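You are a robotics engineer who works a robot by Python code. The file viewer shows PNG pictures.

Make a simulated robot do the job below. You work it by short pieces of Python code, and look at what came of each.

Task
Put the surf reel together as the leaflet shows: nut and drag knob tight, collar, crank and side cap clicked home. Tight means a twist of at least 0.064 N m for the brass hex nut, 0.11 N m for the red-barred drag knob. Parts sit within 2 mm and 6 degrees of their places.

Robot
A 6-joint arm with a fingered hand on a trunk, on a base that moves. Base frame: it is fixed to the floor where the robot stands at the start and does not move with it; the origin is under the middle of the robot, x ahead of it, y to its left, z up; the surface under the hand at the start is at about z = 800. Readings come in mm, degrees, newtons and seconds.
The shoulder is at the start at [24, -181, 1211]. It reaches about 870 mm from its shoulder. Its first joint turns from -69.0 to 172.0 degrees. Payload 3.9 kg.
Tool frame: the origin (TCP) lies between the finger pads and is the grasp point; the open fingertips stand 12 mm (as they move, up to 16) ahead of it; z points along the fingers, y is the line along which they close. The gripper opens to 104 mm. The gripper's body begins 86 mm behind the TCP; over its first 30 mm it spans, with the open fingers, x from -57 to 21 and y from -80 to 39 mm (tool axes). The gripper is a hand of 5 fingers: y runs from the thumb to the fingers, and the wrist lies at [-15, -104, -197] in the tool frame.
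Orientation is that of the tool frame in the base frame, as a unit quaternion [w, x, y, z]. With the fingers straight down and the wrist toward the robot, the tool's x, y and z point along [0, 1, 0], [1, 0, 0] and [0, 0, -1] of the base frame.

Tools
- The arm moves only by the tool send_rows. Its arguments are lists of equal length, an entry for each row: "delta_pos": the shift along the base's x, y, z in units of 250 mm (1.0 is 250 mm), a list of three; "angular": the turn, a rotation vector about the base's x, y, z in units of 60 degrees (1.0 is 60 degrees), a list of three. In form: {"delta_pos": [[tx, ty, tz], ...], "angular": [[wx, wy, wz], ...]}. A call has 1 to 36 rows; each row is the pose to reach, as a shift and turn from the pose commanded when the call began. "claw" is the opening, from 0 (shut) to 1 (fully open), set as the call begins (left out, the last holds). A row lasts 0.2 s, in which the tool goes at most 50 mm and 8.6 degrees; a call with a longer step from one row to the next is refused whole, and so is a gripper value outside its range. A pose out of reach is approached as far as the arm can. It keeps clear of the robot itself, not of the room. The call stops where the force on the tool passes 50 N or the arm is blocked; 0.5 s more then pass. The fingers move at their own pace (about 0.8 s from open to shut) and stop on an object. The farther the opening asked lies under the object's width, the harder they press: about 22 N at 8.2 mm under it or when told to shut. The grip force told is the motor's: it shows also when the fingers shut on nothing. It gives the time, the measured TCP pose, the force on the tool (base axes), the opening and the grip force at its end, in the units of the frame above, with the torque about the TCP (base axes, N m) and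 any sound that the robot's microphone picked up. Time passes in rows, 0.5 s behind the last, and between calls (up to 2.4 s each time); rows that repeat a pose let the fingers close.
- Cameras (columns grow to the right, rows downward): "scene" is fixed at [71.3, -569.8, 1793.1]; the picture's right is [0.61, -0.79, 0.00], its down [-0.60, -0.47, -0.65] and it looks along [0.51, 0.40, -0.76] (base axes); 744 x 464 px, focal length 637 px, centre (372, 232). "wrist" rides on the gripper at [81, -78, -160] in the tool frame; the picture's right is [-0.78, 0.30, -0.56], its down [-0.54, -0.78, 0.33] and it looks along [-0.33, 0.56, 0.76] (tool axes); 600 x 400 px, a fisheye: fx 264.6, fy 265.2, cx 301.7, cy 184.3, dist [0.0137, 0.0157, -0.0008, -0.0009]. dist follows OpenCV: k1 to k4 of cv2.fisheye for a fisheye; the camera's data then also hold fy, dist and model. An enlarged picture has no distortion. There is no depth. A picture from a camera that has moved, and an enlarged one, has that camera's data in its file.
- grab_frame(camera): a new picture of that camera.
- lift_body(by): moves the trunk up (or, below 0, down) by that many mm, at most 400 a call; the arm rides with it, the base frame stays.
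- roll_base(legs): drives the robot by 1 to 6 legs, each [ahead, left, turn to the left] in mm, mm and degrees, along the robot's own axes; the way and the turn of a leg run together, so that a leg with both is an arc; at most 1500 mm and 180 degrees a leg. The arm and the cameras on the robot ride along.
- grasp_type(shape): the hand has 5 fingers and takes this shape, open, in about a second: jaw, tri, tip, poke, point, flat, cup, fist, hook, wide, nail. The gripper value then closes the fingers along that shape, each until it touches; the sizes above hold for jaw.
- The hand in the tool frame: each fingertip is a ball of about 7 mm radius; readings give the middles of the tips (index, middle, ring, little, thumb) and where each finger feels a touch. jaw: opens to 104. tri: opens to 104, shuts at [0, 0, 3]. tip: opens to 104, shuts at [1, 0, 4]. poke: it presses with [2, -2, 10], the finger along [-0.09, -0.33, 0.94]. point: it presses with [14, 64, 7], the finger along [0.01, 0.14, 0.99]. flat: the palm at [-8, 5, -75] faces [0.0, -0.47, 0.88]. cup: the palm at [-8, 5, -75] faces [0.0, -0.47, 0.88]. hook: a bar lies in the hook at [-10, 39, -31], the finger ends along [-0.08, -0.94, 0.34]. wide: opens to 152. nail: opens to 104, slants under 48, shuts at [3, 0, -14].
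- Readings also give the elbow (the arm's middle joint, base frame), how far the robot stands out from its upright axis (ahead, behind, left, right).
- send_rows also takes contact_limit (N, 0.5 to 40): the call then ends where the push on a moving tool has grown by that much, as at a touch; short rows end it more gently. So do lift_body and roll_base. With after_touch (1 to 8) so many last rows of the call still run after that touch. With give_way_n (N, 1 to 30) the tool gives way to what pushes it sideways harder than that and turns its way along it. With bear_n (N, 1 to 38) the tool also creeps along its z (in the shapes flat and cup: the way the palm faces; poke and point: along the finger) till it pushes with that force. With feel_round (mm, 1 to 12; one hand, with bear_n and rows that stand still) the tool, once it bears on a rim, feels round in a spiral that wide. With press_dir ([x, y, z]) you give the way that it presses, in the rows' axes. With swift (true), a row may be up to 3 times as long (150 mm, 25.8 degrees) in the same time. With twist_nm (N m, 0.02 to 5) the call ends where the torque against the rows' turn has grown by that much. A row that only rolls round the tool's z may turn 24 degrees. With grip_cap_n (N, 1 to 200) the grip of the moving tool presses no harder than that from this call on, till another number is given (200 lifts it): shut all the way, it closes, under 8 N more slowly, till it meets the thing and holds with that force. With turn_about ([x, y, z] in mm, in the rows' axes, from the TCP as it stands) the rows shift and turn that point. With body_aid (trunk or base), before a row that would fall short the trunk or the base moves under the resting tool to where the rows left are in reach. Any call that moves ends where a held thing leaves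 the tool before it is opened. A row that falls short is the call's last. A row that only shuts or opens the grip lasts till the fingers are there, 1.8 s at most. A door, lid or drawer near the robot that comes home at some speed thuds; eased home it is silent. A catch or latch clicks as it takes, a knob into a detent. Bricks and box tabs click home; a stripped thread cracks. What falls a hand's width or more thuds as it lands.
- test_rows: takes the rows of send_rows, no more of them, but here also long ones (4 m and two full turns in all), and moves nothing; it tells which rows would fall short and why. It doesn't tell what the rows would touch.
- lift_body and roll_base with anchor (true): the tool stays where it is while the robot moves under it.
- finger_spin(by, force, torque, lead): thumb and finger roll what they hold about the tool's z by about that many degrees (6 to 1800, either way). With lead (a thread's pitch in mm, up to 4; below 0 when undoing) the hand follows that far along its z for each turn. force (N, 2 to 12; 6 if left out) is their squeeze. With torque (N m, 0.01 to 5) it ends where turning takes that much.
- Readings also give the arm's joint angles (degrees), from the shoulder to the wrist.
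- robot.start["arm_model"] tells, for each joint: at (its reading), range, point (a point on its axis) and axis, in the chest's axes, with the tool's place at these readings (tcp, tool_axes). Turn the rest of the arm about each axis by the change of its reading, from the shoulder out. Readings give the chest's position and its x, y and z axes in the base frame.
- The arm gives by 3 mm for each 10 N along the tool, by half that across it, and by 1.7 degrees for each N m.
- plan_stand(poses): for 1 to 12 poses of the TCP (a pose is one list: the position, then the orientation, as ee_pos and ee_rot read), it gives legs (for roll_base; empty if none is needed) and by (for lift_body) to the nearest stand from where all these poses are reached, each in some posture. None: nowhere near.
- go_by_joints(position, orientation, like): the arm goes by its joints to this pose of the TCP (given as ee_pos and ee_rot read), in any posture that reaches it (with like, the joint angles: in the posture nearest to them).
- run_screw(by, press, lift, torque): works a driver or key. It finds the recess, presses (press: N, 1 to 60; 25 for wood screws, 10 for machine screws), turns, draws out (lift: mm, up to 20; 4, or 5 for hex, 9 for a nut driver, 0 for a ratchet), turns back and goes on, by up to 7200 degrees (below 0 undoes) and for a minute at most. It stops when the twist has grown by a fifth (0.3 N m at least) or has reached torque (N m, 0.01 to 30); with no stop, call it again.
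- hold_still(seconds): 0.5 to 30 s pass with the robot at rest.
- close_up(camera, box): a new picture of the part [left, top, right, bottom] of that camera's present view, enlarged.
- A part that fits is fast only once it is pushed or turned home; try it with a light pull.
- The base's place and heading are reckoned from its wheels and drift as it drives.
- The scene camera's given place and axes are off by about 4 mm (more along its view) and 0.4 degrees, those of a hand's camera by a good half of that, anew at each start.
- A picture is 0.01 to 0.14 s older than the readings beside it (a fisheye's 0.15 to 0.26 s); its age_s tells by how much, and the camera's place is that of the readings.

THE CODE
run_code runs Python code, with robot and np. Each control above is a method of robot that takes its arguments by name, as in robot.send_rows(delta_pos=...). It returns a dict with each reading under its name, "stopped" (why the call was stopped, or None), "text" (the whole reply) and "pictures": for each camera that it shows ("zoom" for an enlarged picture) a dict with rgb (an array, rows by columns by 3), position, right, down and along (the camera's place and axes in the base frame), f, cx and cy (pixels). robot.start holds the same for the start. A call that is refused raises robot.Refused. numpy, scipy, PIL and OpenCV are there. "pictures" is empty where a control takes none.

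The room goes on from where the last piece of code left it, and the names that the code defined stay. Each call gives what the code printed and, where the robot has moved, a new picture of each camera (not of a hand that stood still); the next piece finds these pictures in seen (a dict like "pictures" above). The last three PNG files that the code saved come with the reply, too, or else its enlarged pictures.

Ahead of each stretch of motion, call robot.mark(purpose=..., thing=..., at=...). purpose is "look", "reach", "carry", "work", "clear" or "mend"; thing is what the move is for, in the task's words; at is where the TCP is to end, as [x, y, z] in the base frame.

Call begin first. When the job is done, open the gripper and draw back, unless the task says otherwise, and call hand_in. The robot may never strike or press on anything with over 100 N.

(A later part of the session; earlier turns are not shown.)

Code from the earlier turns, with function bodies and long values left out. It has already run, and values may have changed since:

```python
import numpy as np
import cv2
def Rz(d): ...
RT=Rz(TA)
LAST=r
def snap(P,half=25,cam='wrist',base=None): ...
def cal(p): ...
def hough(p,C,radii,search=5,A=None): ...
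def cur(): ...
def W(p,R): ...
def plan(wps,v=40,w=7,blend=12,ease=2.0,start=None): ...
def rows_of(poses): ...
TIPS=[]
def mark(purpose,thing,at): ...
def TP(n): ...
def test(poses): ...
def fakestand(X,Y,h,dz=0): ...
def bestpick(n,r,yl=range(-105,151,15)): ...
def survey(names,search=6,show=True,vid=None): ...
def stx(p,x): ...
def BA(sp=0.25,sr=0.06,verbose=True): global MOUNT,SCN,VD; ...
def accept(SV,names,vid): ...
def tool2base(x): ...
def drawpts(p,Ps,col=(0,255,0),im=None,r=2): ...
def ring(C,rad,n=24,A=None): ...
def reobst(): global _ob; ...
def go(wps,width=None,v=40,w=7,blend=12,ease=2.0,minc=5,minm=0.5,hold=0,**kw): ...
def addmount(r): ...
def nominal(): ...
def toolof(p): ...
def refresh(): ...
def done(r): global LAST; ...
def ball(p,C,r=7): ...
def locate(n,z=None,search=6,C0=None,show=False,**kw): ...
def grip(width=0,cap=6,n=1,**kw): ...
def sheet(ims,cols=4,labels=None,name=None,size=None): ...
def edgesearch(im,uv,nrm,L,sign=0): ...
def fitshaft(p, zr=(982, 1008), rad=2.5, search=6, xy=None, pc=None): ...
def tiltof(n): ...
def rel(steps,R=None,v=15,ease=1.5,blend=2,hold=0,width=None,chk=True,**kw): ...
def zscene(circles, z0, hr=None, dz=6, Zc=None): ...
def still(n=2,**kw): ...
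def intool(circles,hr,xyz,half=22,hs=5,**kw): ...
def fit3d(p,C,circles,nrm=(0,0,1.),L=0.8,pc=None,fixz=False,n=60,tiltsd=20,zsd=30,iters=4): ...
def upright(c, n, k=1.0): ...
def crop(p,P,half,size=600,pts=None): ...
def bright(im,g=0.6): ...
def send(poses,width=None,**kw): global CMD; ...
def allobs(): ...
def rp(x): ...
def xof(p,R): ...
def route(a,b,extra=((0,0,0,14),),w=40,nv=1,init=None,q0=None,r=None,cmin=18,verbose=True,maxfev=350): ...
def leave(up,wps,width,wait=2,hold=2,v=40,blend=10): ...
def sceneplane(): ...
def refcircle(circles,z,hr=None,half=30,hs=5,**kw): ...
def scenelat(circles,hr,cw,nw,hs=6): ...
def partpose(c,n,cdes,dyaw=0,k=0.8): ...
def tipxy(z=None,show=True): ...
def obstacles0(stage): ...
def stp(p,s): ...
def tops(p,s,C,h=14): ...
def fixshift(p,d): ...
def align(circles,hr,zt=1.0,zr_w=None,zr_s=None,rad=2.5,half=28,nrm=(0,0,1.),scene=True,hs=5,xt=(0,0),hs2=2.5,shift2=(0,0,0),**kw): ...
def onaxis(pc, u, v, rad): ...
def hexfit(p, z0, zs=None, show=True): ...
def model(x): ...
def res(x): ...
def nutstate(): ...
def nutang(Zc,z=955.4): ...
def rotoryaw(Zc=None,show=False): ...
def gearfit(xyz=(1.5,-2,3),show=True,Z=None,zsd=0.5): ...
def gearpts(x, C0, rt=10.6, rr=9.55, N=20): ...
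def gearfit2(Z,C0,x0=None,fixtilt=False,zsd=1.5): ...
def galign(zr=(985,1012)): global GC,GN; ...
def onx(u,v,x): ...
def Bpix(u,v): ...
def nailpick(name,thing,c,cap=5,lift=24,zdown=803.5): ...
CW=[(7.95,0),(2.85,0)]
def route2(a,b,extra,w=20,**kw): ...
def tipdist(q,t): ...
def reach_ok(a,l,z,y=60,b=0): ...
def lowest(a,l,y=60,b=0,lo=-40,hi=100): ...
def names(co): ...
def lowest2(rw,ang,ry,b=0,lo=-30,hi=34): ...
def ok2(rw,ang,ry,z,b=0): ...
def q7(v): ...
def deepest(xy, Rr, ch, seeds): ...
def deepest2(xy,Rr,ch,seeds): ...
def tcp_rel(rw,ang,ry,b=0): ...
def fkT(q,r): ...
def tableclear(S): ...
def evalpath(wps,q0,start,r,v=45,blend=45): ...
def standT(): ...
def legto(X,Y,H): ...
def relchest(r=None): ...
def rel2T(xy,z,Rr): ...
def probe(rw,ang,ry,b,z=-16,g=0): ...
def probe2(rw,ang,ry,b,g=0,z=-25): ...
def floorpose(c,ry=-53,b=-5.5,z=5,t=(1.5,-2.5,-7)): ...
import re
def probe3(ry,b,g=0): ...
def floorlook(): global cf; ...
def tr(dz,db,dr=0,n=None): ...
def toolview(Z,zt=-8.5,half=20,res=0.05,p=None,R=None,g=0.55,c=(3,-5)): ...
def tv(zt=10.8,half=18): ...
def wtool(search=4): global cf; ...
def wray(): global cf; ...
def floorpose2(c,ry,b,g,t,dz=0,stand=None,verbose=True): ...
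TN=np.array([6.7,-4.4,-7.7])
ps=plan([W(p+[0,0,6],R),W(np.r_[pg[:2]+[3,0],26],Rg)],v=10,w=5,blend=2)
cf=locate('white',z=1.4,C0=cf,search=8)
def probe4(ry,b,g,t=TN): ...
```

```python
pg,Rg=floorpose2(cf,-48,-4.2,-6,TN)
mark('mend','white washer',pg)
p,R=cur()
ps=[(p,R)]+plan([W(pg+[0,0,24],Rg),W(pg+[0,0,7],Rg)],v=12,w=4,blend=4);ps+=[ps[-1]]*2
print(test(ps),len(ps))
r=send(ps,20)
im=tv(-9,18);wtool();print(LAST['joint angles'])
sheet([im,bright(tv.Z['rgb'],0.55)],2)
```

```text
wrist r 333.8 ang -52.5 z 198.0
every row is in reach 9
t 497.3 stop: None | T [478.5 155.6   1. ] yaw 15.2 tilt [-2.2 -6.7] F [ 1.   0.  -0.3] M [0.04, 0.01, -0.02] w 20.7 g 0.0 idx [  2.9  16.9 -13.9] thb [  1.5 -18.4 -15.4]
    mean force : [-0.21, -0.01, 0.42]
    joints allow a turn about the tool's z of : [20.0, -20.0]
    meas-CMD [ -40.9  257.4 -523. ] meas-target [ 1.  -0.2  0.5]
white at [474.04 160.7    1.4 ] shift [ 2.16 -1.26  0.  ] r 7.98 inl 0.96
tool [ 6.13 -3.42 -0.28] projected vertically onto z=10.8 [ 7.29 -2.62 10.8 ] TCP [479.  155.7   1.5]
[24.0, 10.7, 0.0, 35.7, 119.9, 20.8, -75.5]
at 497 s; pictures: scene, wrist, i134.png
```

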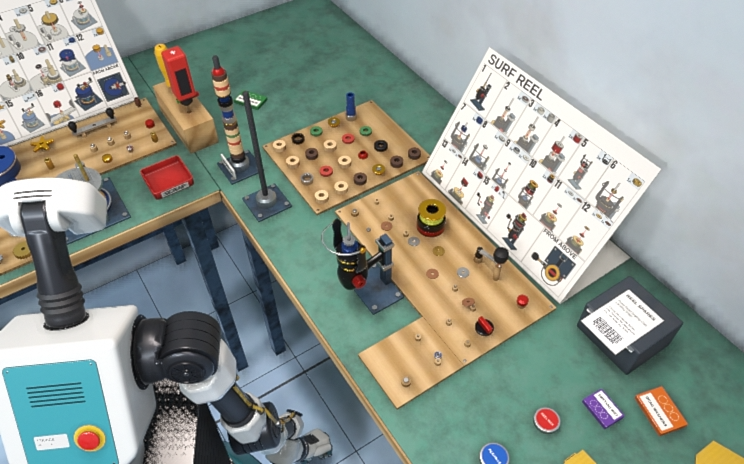

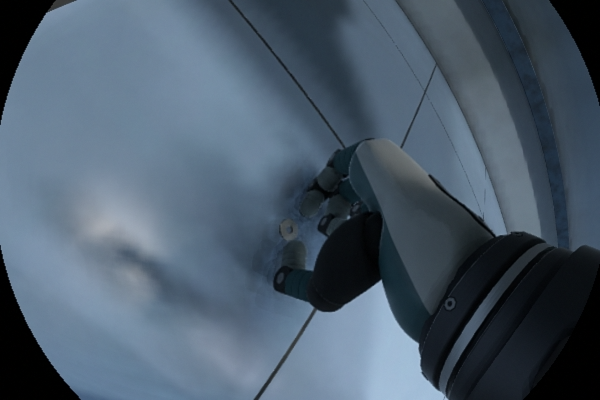

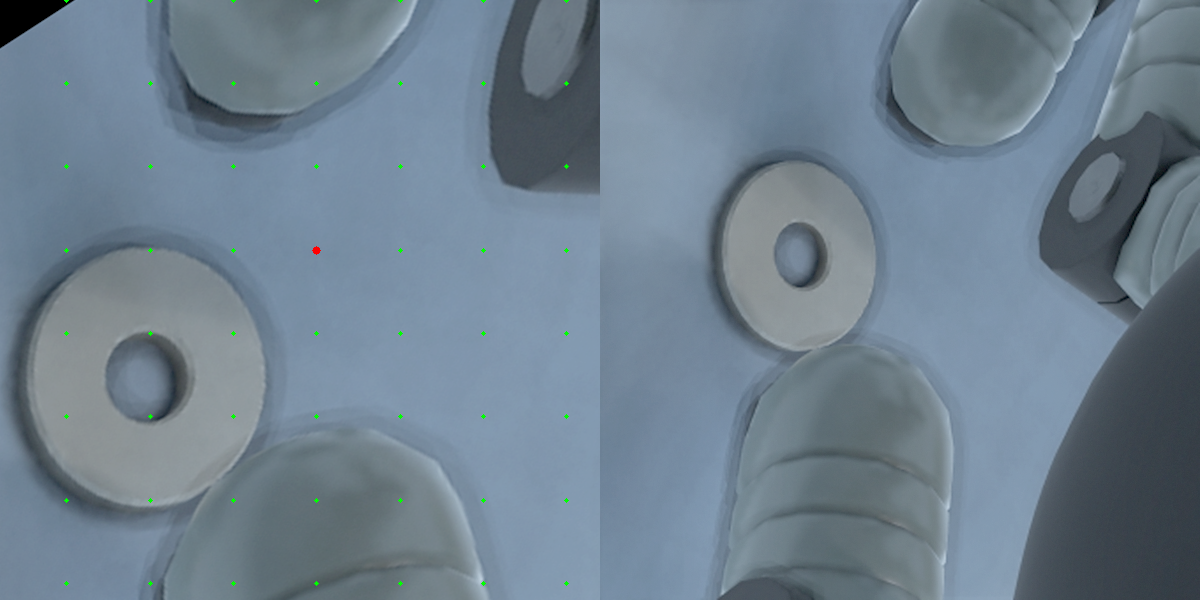

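```python
p,R=cur();ax=RT@R[:,0]*[1,1,0];ax/=np.linalg.norm(ax)
e=-R[:,0]*0.8;e[2]=0
steps=[e+[0,0,-3],e+[0,0,-5.5],e+[0,0,-6.8],e+[0,0,-7.8]]
ps=[(p+s,R) for s in steps]+[(p+steps[-1],R)]*2
print(test(ps))
r=send(ps,contact_limit=4)
im=tv(-9,18);wtool();print(LAST['joint angles'],LAST['text'])
sheet([im,bright(tv.Z['rgb'],0.55)],2)
```

```text
every row is in reach
t 498.8 stop: stopped in row 5: the force on the tool changed by as much as was asked; the commanded pose now lies on the row's line, as far along as the tool got | T [481.  154.4  -5.4] yaw 15.3 tilt [-2.  -6.6] F [-0.9 -0.   5.8] M [0.04, -0.13, 0.03] w 19.6 g 0.1 idx [  2.7  17.  -13.8] thb [  1.5 -18.4 -15.4]
    touch : [[6.2, 19.9, -7.2], None, None, None, None]
    joints allow a turn about the tool's z of : [0.0, -10.0]
    stopped in row 5 : the force on the tool changed by as much as was asked; the commanded pose now lies on the row's line, as far along as the tool got
white at [472.32 161.61   1.4 ] shift [-1.72  0.91  0.  ] r 7.90 inl 0.76
tool [ 7.92 -6.53 -7.47] projected vertically onto z=10.8 [ 9.81 -5.28 10.8 ] TCP [480.4 154.8  -5.6]
[30.0, 9.1, 0.0, 24.4, 103.0, 19.7, -59.4] time: 498.8
ee_pos: [505.0, -11.5, -5.4]
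ee_rot: [0.011, 0.728, 0.683, -0.059]
force: [-0.9, 0.3, 5.8]
torque: [0.04, -0.13, 0.03]
gripper_width: 19.6
grasp_force: 0.1
shape: nail
fingertips: [[2.7, 17.0, -13.8], [-9.7, -3.7, -46.8], [-23.3, -6.9, -54.9], [-36.0, -9.5, -62.3], [1.5, -18.4, -15.4]]
touch: [[6.2, 19.9, -7.2], -, -, -, -]
joint angles: [30.0, 9.1, 0.0, 24.4, 103.0, 19.7, -59.4]
elbow: [362.0, 1.1, 514.8]
joints allow a turn about the tool's z of: [0.0, -10.0]
trunk travel left (down, up): [0.0, 457.0]
robot x, y, heading: [83.1, 50.6, 44.3]
stands out: [336.0, 306.0, 286.0, 398.0]
chest position: [158.5, 125.6, 859.7]
chest axes: [[0.6135, 0.5984, -0.5153], [-0.6974, 0.7167, 0.002], [0.3705, 0.3581, 0.857]]
stopped in row 5: the force on the tool changed by as much as was asked; the commanded pose now lies on the row's line, as far along as the tool got
at 499 s; pictures: scene, wrist, i135.png
```

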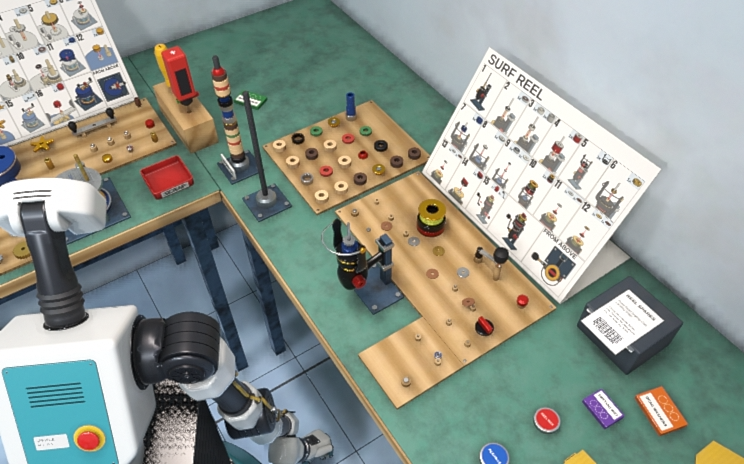

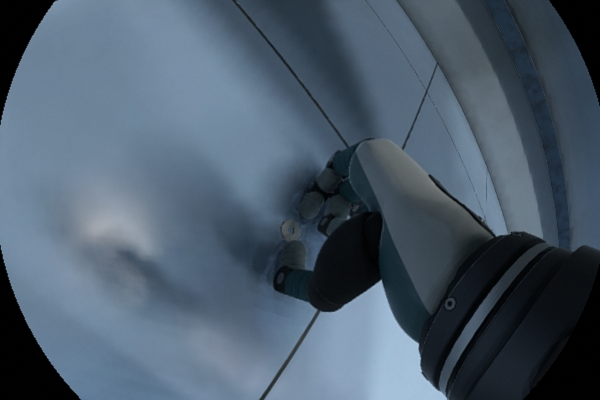

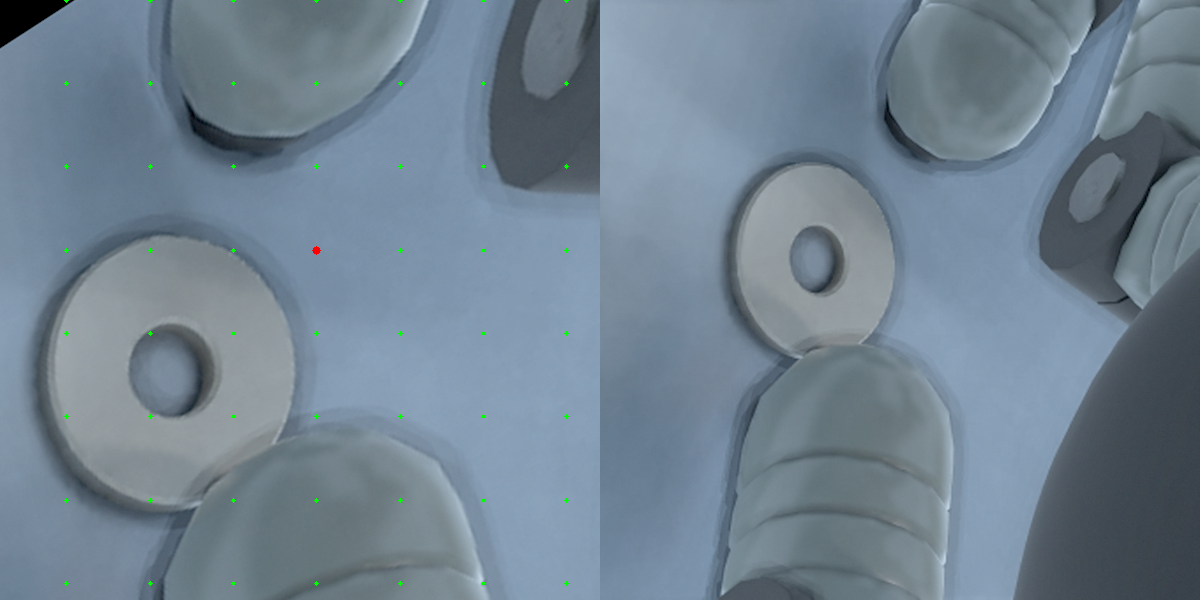

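```python
p,R=cur()
e=R[:,0]*1.8-R[:,1]*2.6;e[2]=0
ps=[(p+e*0.2+[0,0,1.8],R),(p+e+[0,0,1.8],R),(p+e+[0,0,0.9],R)];ps+=[ps[-1]]*2
print(test(ps))
r=send(ps)
im=tv(-8,16);wtool();print(LAST['joint angles'])
sheet([im,bright(tv.Z['rgb'],0.55)],2)
```

```text
every row is in reach
t 500.2 stop: None | T [479.1 155.2  -4.7] yaw 15.1 tilt [-2.2 -6.9] F [ 0.9 -0.4  4.7] M [0.04, -0.11, -0.03] w 21.0 g 0.0 idx [  1.7  18.5 -12.7] thb [  2.2 -18.7 -15. ]
    mean force : [-0.25, -1.37, 5.97]
    touch : [[5.7, 20.0, -7.1], None, None, None, None]
    joints allow a turn about the tool's z of : [0.0, -10.0]
    meas-CMD [ 1.1 -0.2 -0.2] meas-target [ 1.6 -0.7  0. ]
white at [472.52 162.79   1.4 ] shift [0.2  1.17 0.  ] r 7.91 inl 0.94
tool [ 7.29 -3.78 -6.61] projected vertically onto z=10.8 [ 9.11 -2.62 10.8 ] TCP [477.9 156.   -4.7]
[27.9, 9.4, 0.0, 28.3, 108.5, 20.2, -64.8]
at 500 s; pictures: scene, wrist, i136.png
```

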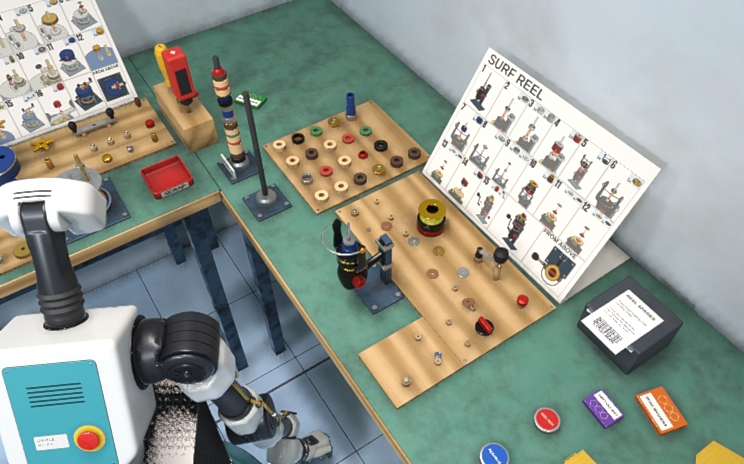

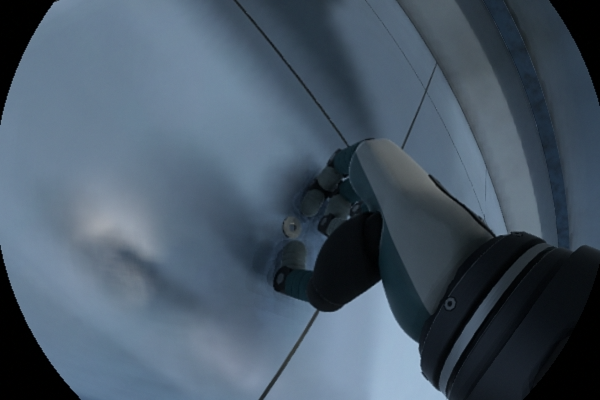

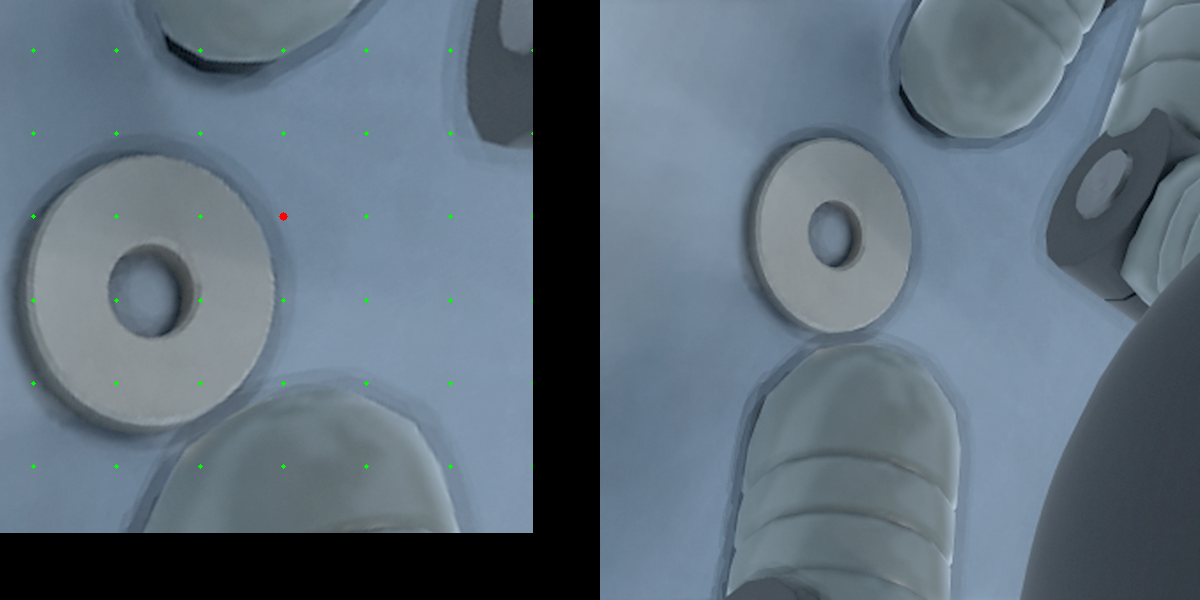

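```python
r=still(3,bear_n=2)
r=still(4,claw=15.8/104,grip_cap_n=3,bear_n=2)
im=tv(-8,16);wtool();print(LAST['joint angles'])
sheet([im,bright(tv.Z['rgb'],0.55)],2)
```

```text
t 501.3 stop: None | T [476.5 154.3  -4.5] yaw 15.2 tilt [-2.4 -6.8] F [-0.6  0.8 -0.1] M [-0.01, 0.02, -0.03] w 20.3 g 0.0 idx [  2.8  16.7 -12.9] thb [  2.5 -17.8 -15.3]
    mean force : [0.85, -0.79, 1.96]
    joints allow a turn about the tool's z of : [0.0, -20.0]
t 502.5 stop: None | T [478.1 153.6  -5.5] yaw 15.2 tilt [-2.2 -6.6] F [ 0.4 -1.2  4.2] M [0.04, -0.13, 0.01] w 15.9 g 0.1 idx [  3.4  15.3 -13.2] thb [  3.7 -15.6 -14.4]
    mean force : [0.42, -0.79, 1.98]
    touch : [[5.3, 19.2, -6.4], None, None, None, None]
    joints allow a turn about the tool's z of : [0.0, -10.0]
white at [471.52 161.99   1.4 ] shift [-1.01 -0.79  0.  ] r 7.92 inl 0.89
tool [ 7.23 -3.12 -7.3 ] projected vertically onto z=10.8 [ 9.09 -1.86 10.8 ] TCP [476.1 155.   -5.3]
[28.3, 9.3, 0.0, 27.5, 107.6, 20.0, -63.8]
at 503 s; pictures: scene, wrist, i137.png
```

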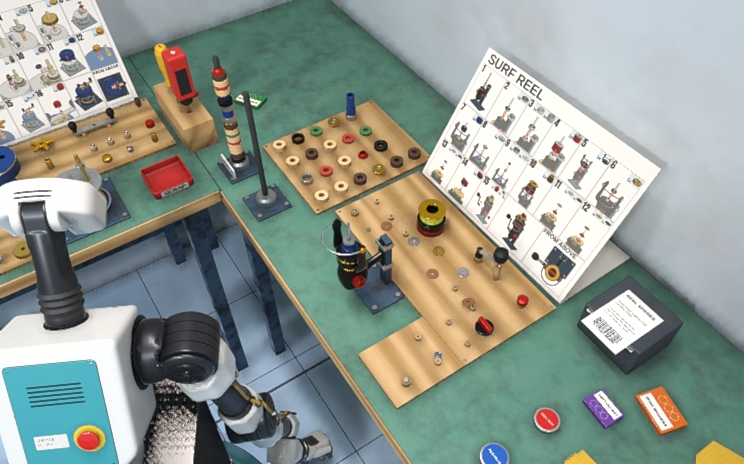

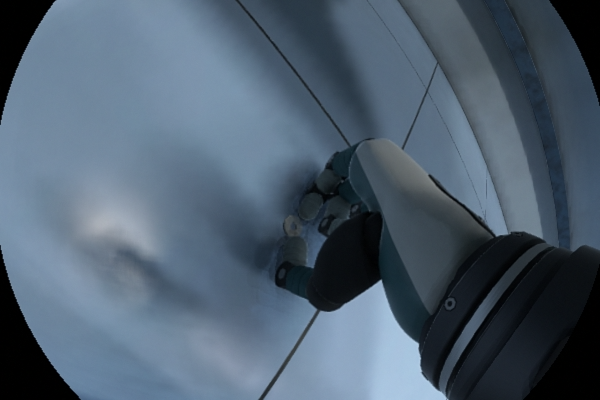

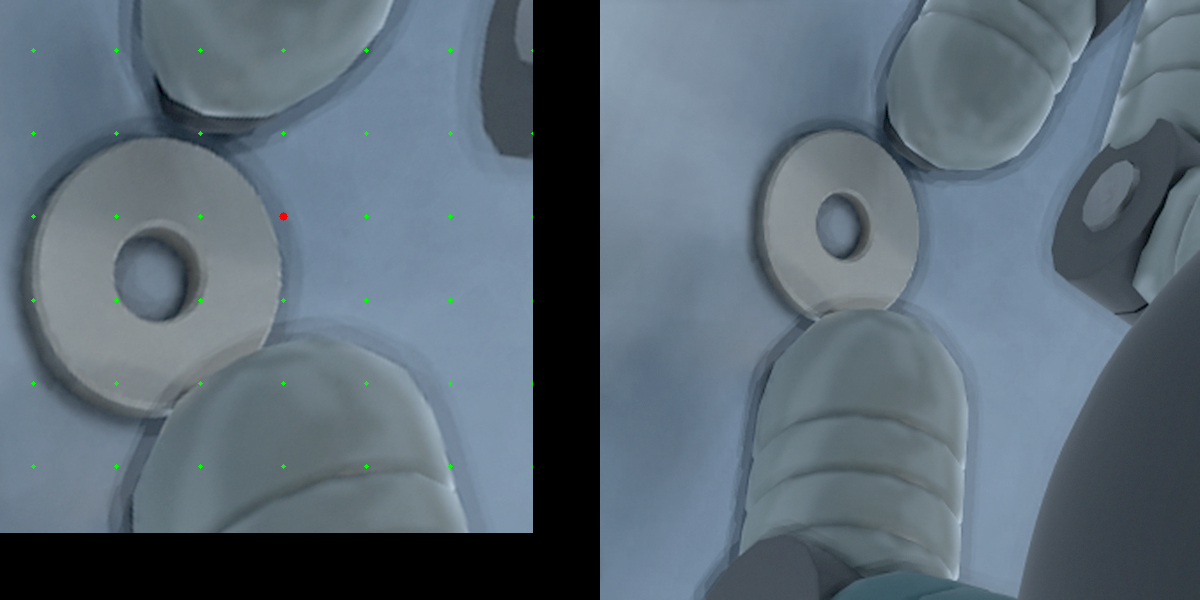

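```python
base=refresh()
Z1=snap(tool2base([7,-11,-7.5]),6,base=base);Z2=snap(tool2base([6,5,-7]),6,base=base)
def stretch(im):
    im=cv2.GaussianBlur(im,(0,0),1.5).astype(float);lo,hi=np.percentile(im,[0.2,99.8]);return (255*np.clip((im-lo)/(hi-lo),0,1)**0.6).astype(np.uint8)
print(Z1['rgb'].shape)
sheet([stretch(Z1['rgb']),stretch(Z2['rgb'])],2)
```

```text
(600, 600, 3)
at 503 s; pictures: i138.png
```

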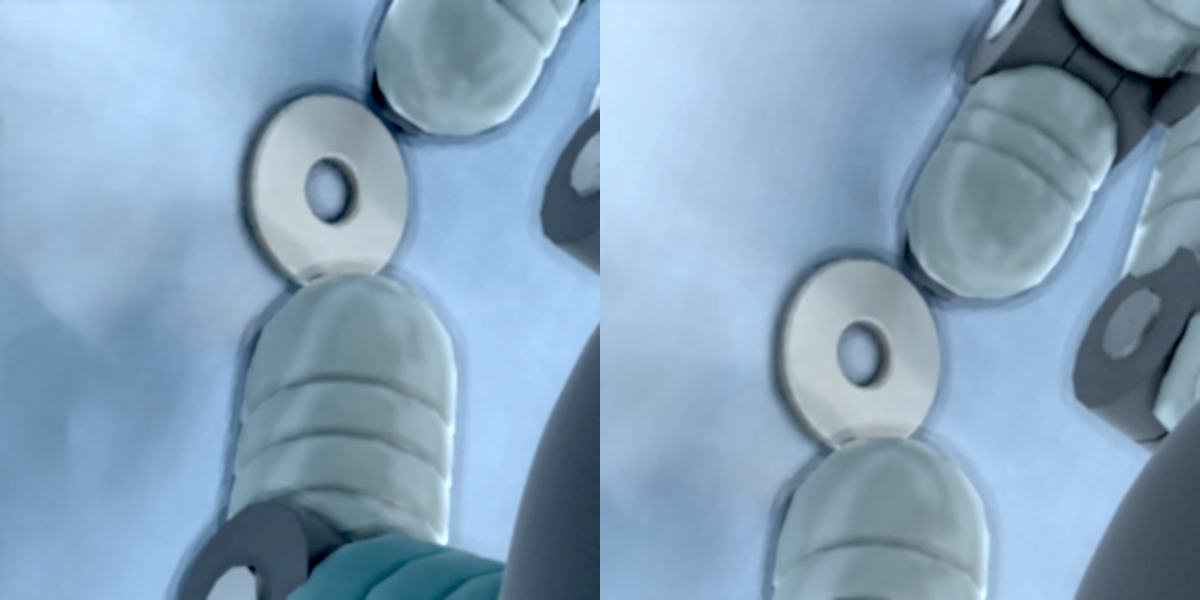

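```python
r=still(5,bear_n=8)
im=tv(-8,16);wtool();print(LAST['joint angles'])
sheet([im,bright(tv.Z['rgb'],0.55)],2)
```

```text
t 503.2 stop: None | T [477.4 155.3  -5.9] yaw 15.1 tilt [-1.9 -6.8] F [-0.3 -0.6  8.3] M [0.07, -0.16, -0.04] w 15.8 g 0.1 idx [  3.2  14.4 -14.5] thb [  3.7 -15.6 -14.4]
    mean force : [-0.01, -0.99, 6.25]
    touch : [[6.3, 18.3, -7.3], None, None, None, None]
    out of reach, approached as far as the arm can : row 2 (row 2: the arm is stretched; short by 0.0 mm and 0.0 degrees)
    joints allow a turn about the tool's z of : [0.0, -10.0]
white at [473.88 161.22   1.4 ] shift [ 2.36 -0.78  0.  ] r 7.98 inl 0.88
tool [ 6.78 -2.91 -6.69] projected vertically onto z=10.8 [ 8.6  -1.73 10.8 ] TCP [478.2 154.7  -4.7]
[29.7, 8.8, 0.0, 24.7, 103.0, 20.0, -59.4]
at 503 s; pictures: scene, wrist, i139.png
```

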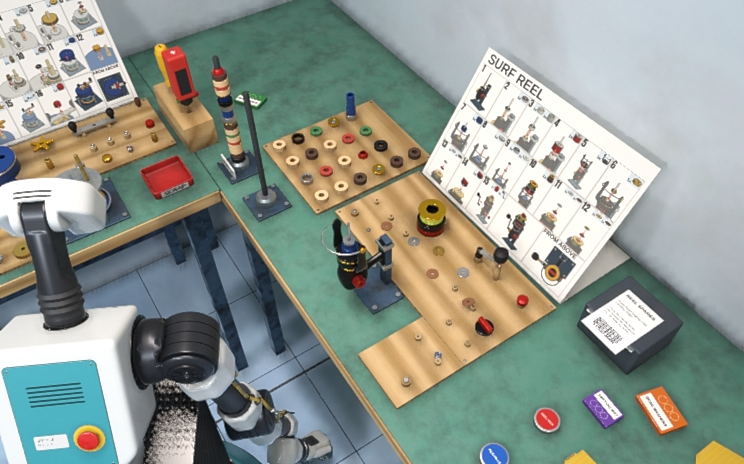

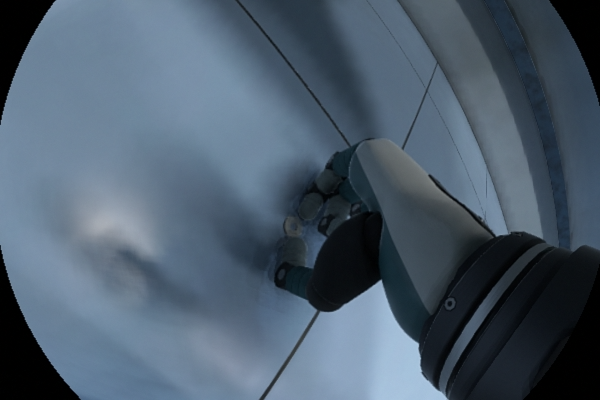

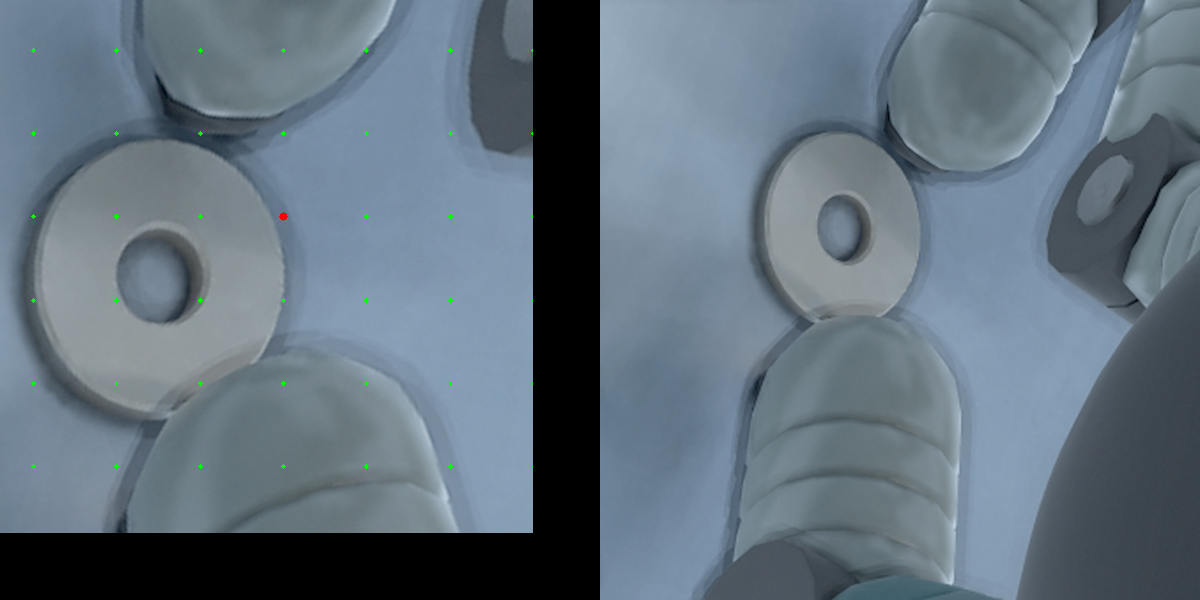

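```python
r=grip(12.5,3,n=3)
im=tv(-8,16);wtool();print(LAST['joint angles'])
sheet([im,bright(tv.Z['rgb'],0.55)],2)
```

```text
t 504.3 stop: None | T [478.3 155.3  -5.9] yaw 15.1 tilt [-1.9 -6.8] F [ 2.3 -2.3  7.6] M [0.07, -0.14, -0.07] w 13.4 g 0.1 idx [  1.9  13.3 -13.9] thb [  3.9 -13.6 -14.4]
    mean force : [1.19, -1.8, 6.95]
    touch : [[5.6, 17.2, -6.8], None, None, None, [7.7, -8.7, -8.0]]
    joints allow a turn about the tool's z of : [0.0, -10.0]
white at [474.08 159.88   1.4 ] shift [ 0.2  -1.34  0.  ] r 8.15 inl 0.54
tool [ 4.14 -3.66 -6.61] projected vertically onto z=10.8 [ 5.96 -2.52 10.8 ] TCP [478.5 156.1  -5. ]
[29.9, 8.9, 0.0, 24.6, 103.0, 20.1, -59.4]
at 504 s; pictures: scene, wrist, i140.png
```

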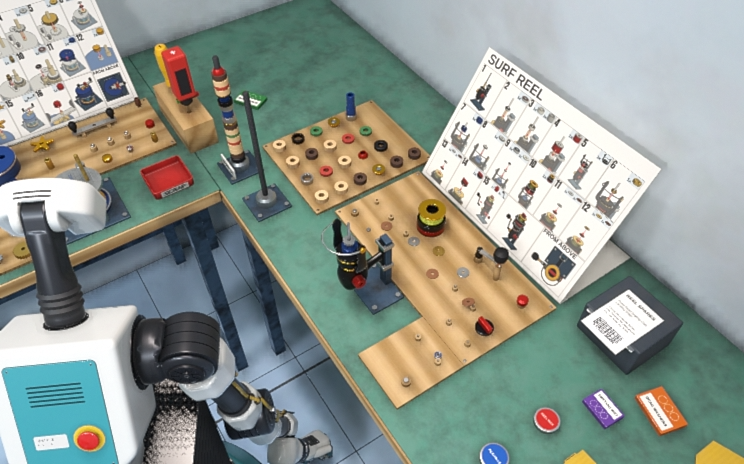

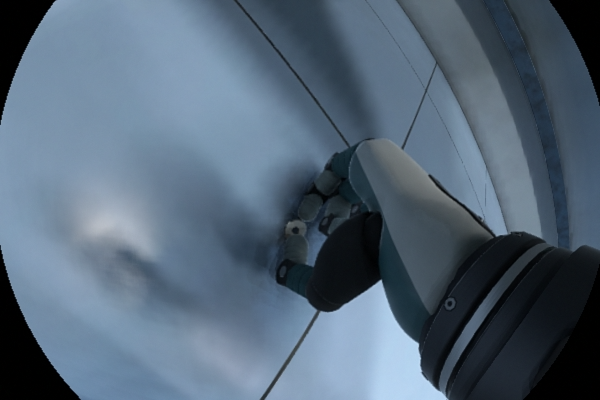

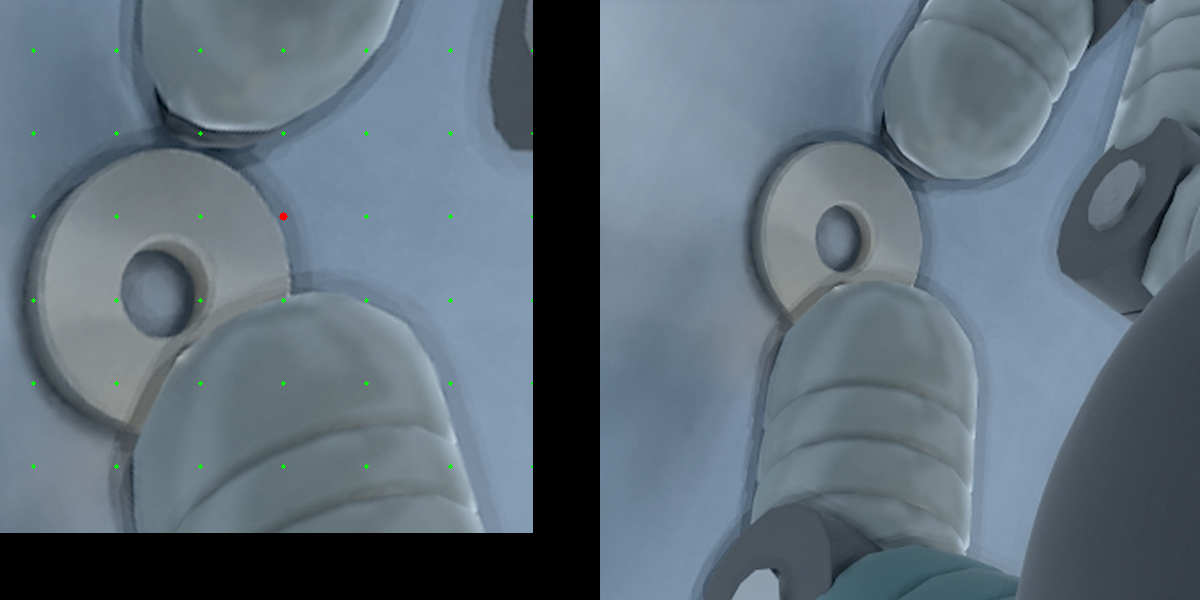

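```python
base=refresh()
Z1=snap(tool2base([6,-4,-7.5]),12,base=base)
sheet([stretch(Z1['rgb'])],1)
```

```text
at 505 s; pictures: i141.png
```

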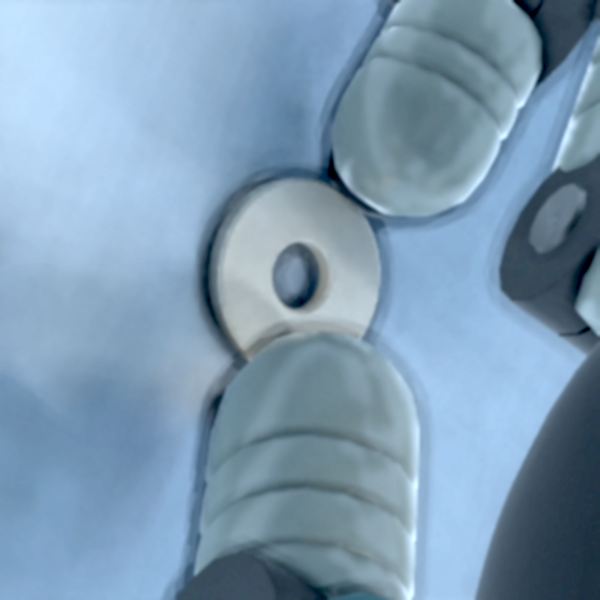

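```python
t=intool(CW,[2.85,7.95],[6.5,-3.7,-7],half=14,hs=2);print(fit3d.scale)
im1=intool.im
t=intool(CW,[2.85,7.95],[6.5,-3.7,-7],half=14,hs=2,zsd=0.5);print(fit3d.scale)
sheet([bright(im1,0.55),bright(intool.im,0.55)],2)
```

```text
tool [ 3.62 -1.27 -1.96] table [476.43 159.49  -3.29] tilt [-11.2  -0.5] inl 0.78
1.0
tool [ 6.03 -3.79 -6.94] table [473.55 161.72   1.57] tilt [-10.7  -0.6] inl 0.77
0.9726400587010281
at 505 s; pictures: i142.png
```

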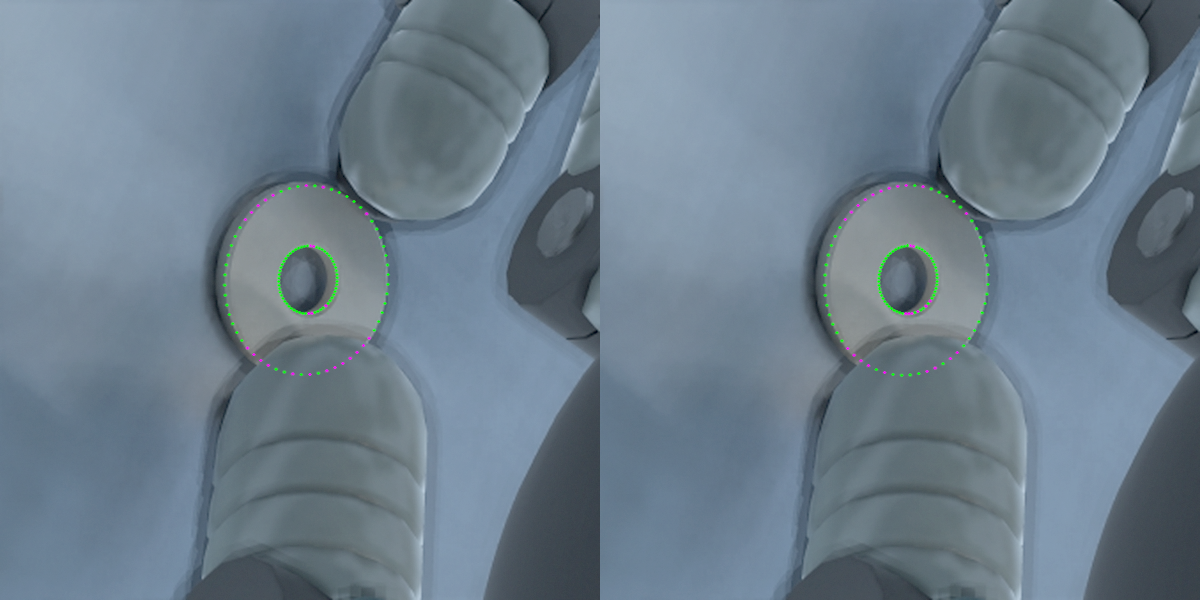

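```python
def wfit(xyz=(6.3,-3.7,-7),n0=(0,0,1.),half=12,hide=(150,275),show=True,hs=2):
    base=refresh();p,R=cur();C=tool2base(xyz);Z=snap(C,half,base=base);pc=cal(Z)
    C0=hough(pc,C,[2.85],hs)
    v=RT.T@(np.array(pc['position'])-C0);a0=np.degrees(np.arctan2(v[1],v[0]))
    near=lambda th:(np.abs((th-a0+180)%360-180)<60)
    far=lambda th:(np.abs((th-a0+180)%360-180)>125)
    vis=lambda th:~((th>hide[0])&(th<hide[1]))
    circ=[(7.95,0,vis),(2.85,0),(7.95,-1.5,lambda th:near(th)&vis(th)),(2.85,-1.5,far)]
    c,n,inl,o=fit3d(Z,C0,circ,nrm=RT@np.array(n0)/np.linalg.norm(n0),zsd=0.5,L=0.5,n=90)
    print('cam az %.0f'%a0,'tool',(R.T@(RT.T@c-p)).round(2),'n',(RT.T@n).round(3),tiltof(n),'inl %.2f scale %.3f'%(inl,fit3d.scale))
    return bright(o,0.55)
ims=[wfit(n0=n0,hide=(175,265)) for n0 in [(0,0,1.),(-0.15,0,1),(0.15,0,1)]]
sheet(ims,3)
```

```text
cam az 142 tool [ 6.06 -3.81 -6.97] n [-0.152 -0.017  0.988] [-8.7 -1. ] inl 0.94 scale 0.984
cam az 142 tool [ 6.07 -3.81 -6.97] n [-0.154 -0.015  0.988] [-8.8 -0.9] inl 0.92 scale 0.983
cam az 142 tool [ 6.02 -4.1  -6.95] n [0.113 0.017 0.993] [6.5 1. ] inl 0.62 scale 1.001
at 505 s; pictures: i143.png
```

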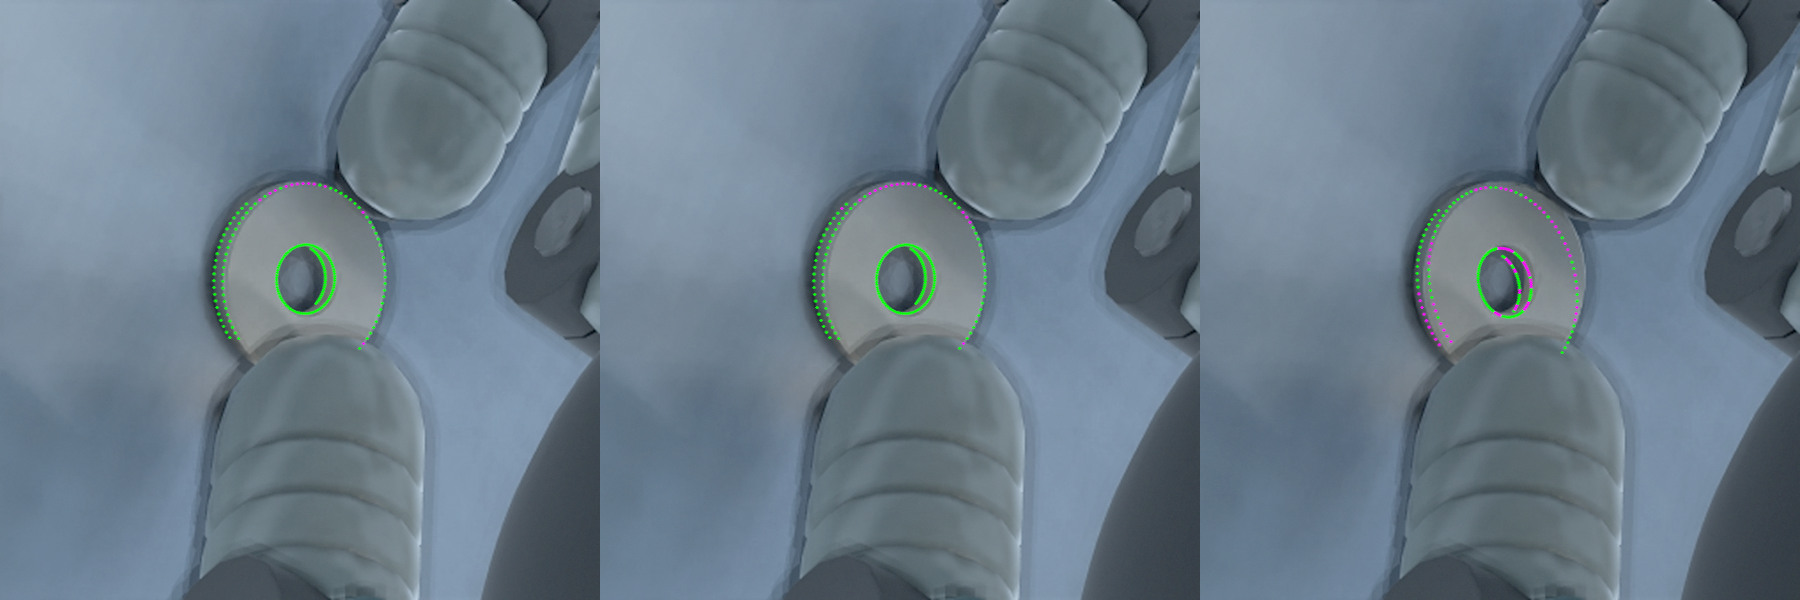

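```python
r=grip(9.4,3,n=3)
im=tv(-8,16);print(LAST['joint angles'])
ims=[wfit(n0=n0,hide=(165,275)) for n0 in [(-0.15,0,1)]]
sheet([im,bright(tv.Z['rgb'],0.55)]+ims,3)
```

```text
t 505.8 stop: None | T [478.8 155.5  -6.1] yaw 15.1 tilt [-1.9 -6.8] F [2.1 0.2 5.6] M [0.04, -0.05, -0.07] w 11.6 g 2.3 idx [  3.5  12.3 -14.6] thb [  3.3 -10.9 -16.1]
    mean force : [2.04, -2.4, 6.61]
    touch : [[6.5, 15.7, -8.2], None, None, None, None]
    joints allow a turn about the tool's z of : [0.0, -10.0]
[30.0, 8.9, 0.0, 24.3, 102.7, 20.1, -59.1]
cam az 142 tool [ 6.5  -3.14 -7.06] n [-0.19   0.16   0.969] [-10.9   9.2] inl 0.74 scale 0.948
at 506 s; pictures: scene, wrist, i144.png
```

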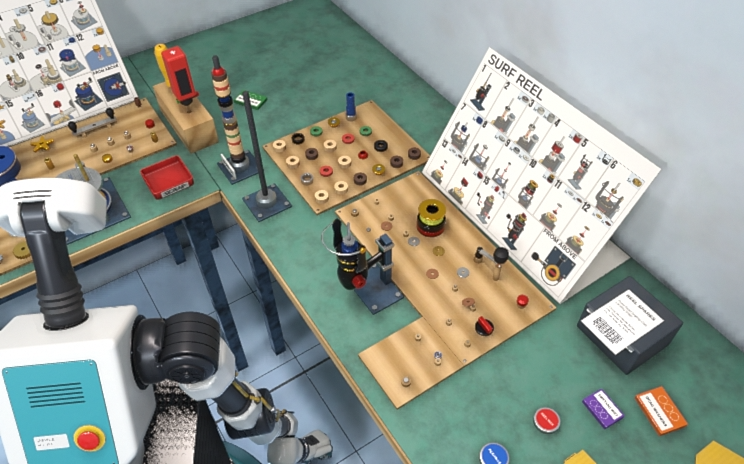

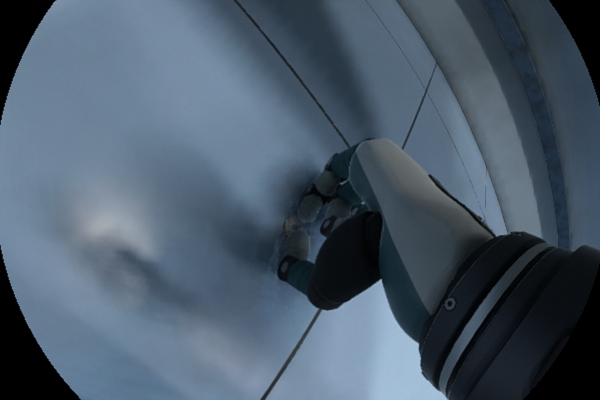

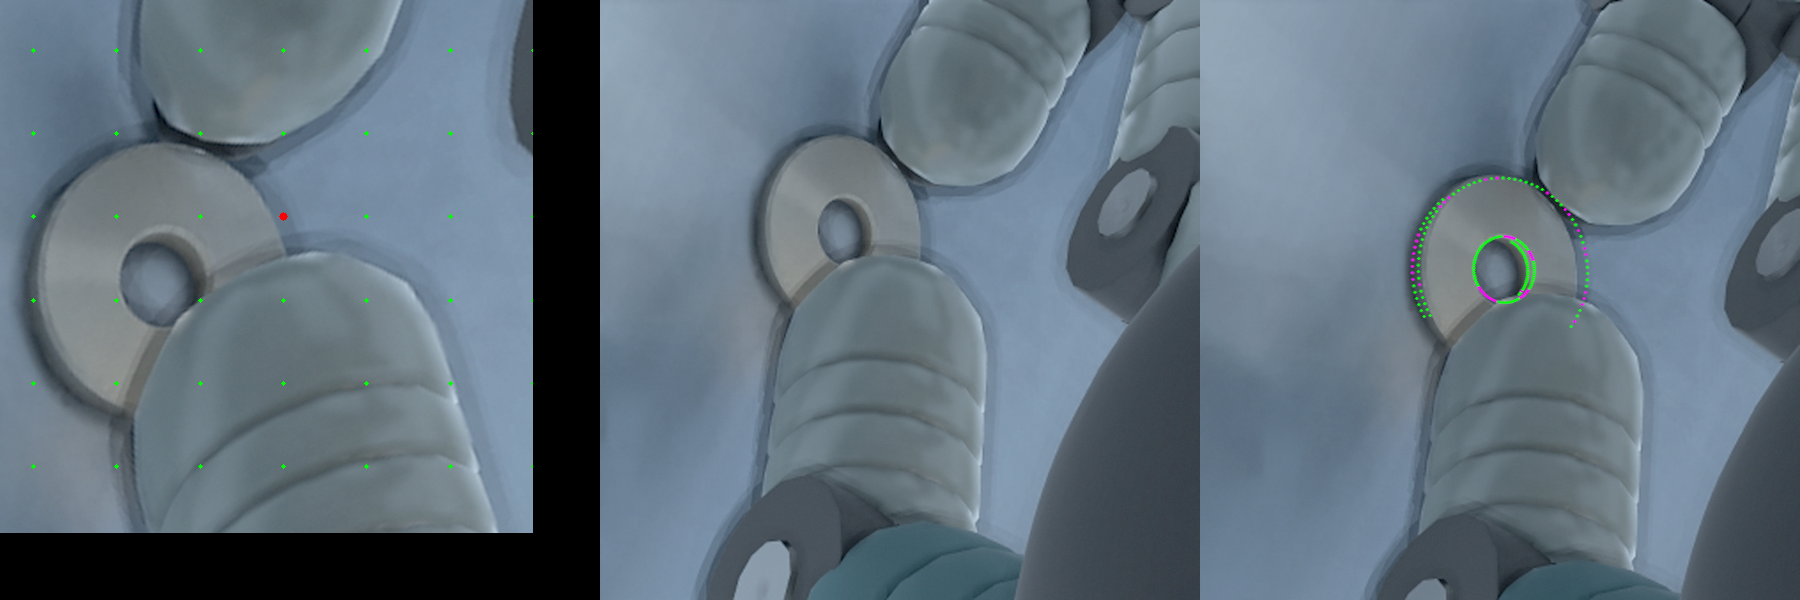

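```python
r=grip(18,3,n=3)
def flook(hide=(190,250)):
    im=tv(-7.5,16);p,R=cur();print('lean b %.2f roll %.2f'%(np.degrees(np.arcsin(R[2,1])),np.degrees(np.arcsin(R[2,0]))),LAST['joint angles'],'Flat tool',(R.T@RT.T@np.array(LAST.get('mean force',LAST['force']))).round(1))
    o=wfit(hide=hide,hs=3)
    sheet([im,bright(tv.Z['rgb'],0.55),o],3)
flook()
```

```text
t 508.2 stop: None | T [479.  155.6  -6. ] yaw 15.1 tilt [-2.  -6.7] F [-3.6 -1.5  7.7] M [0.02, -0.15, 0.04] w 19.0 g 0.0 idx [  3.1  15.  -14.8] thb [  1.9 -18.  -14.6]
    mean force : [-1.56, 0.31, 4.08]
    touch : [[6.3, 18.9, -8.1], None, None, None, [7.1, -13.4, -8.4]]
    joints allow a turn about the tool's z of : [0.0, -10.0]
lean b -3.81 roll -5.87 [30.4, 8.8, 0.0, 23.6, 101.6, 19.9, -58.1] Flat tool [-0.2 -1.8 -4. ]
cam az 140 tool [ 4.31 -7.19 -6.56] n [ 0.068 -0.002  0.998] [ 3.9 -0.1] inl 0.74 scale 0.987
at 508 s; pictures: scene, wrist, i145.png
```

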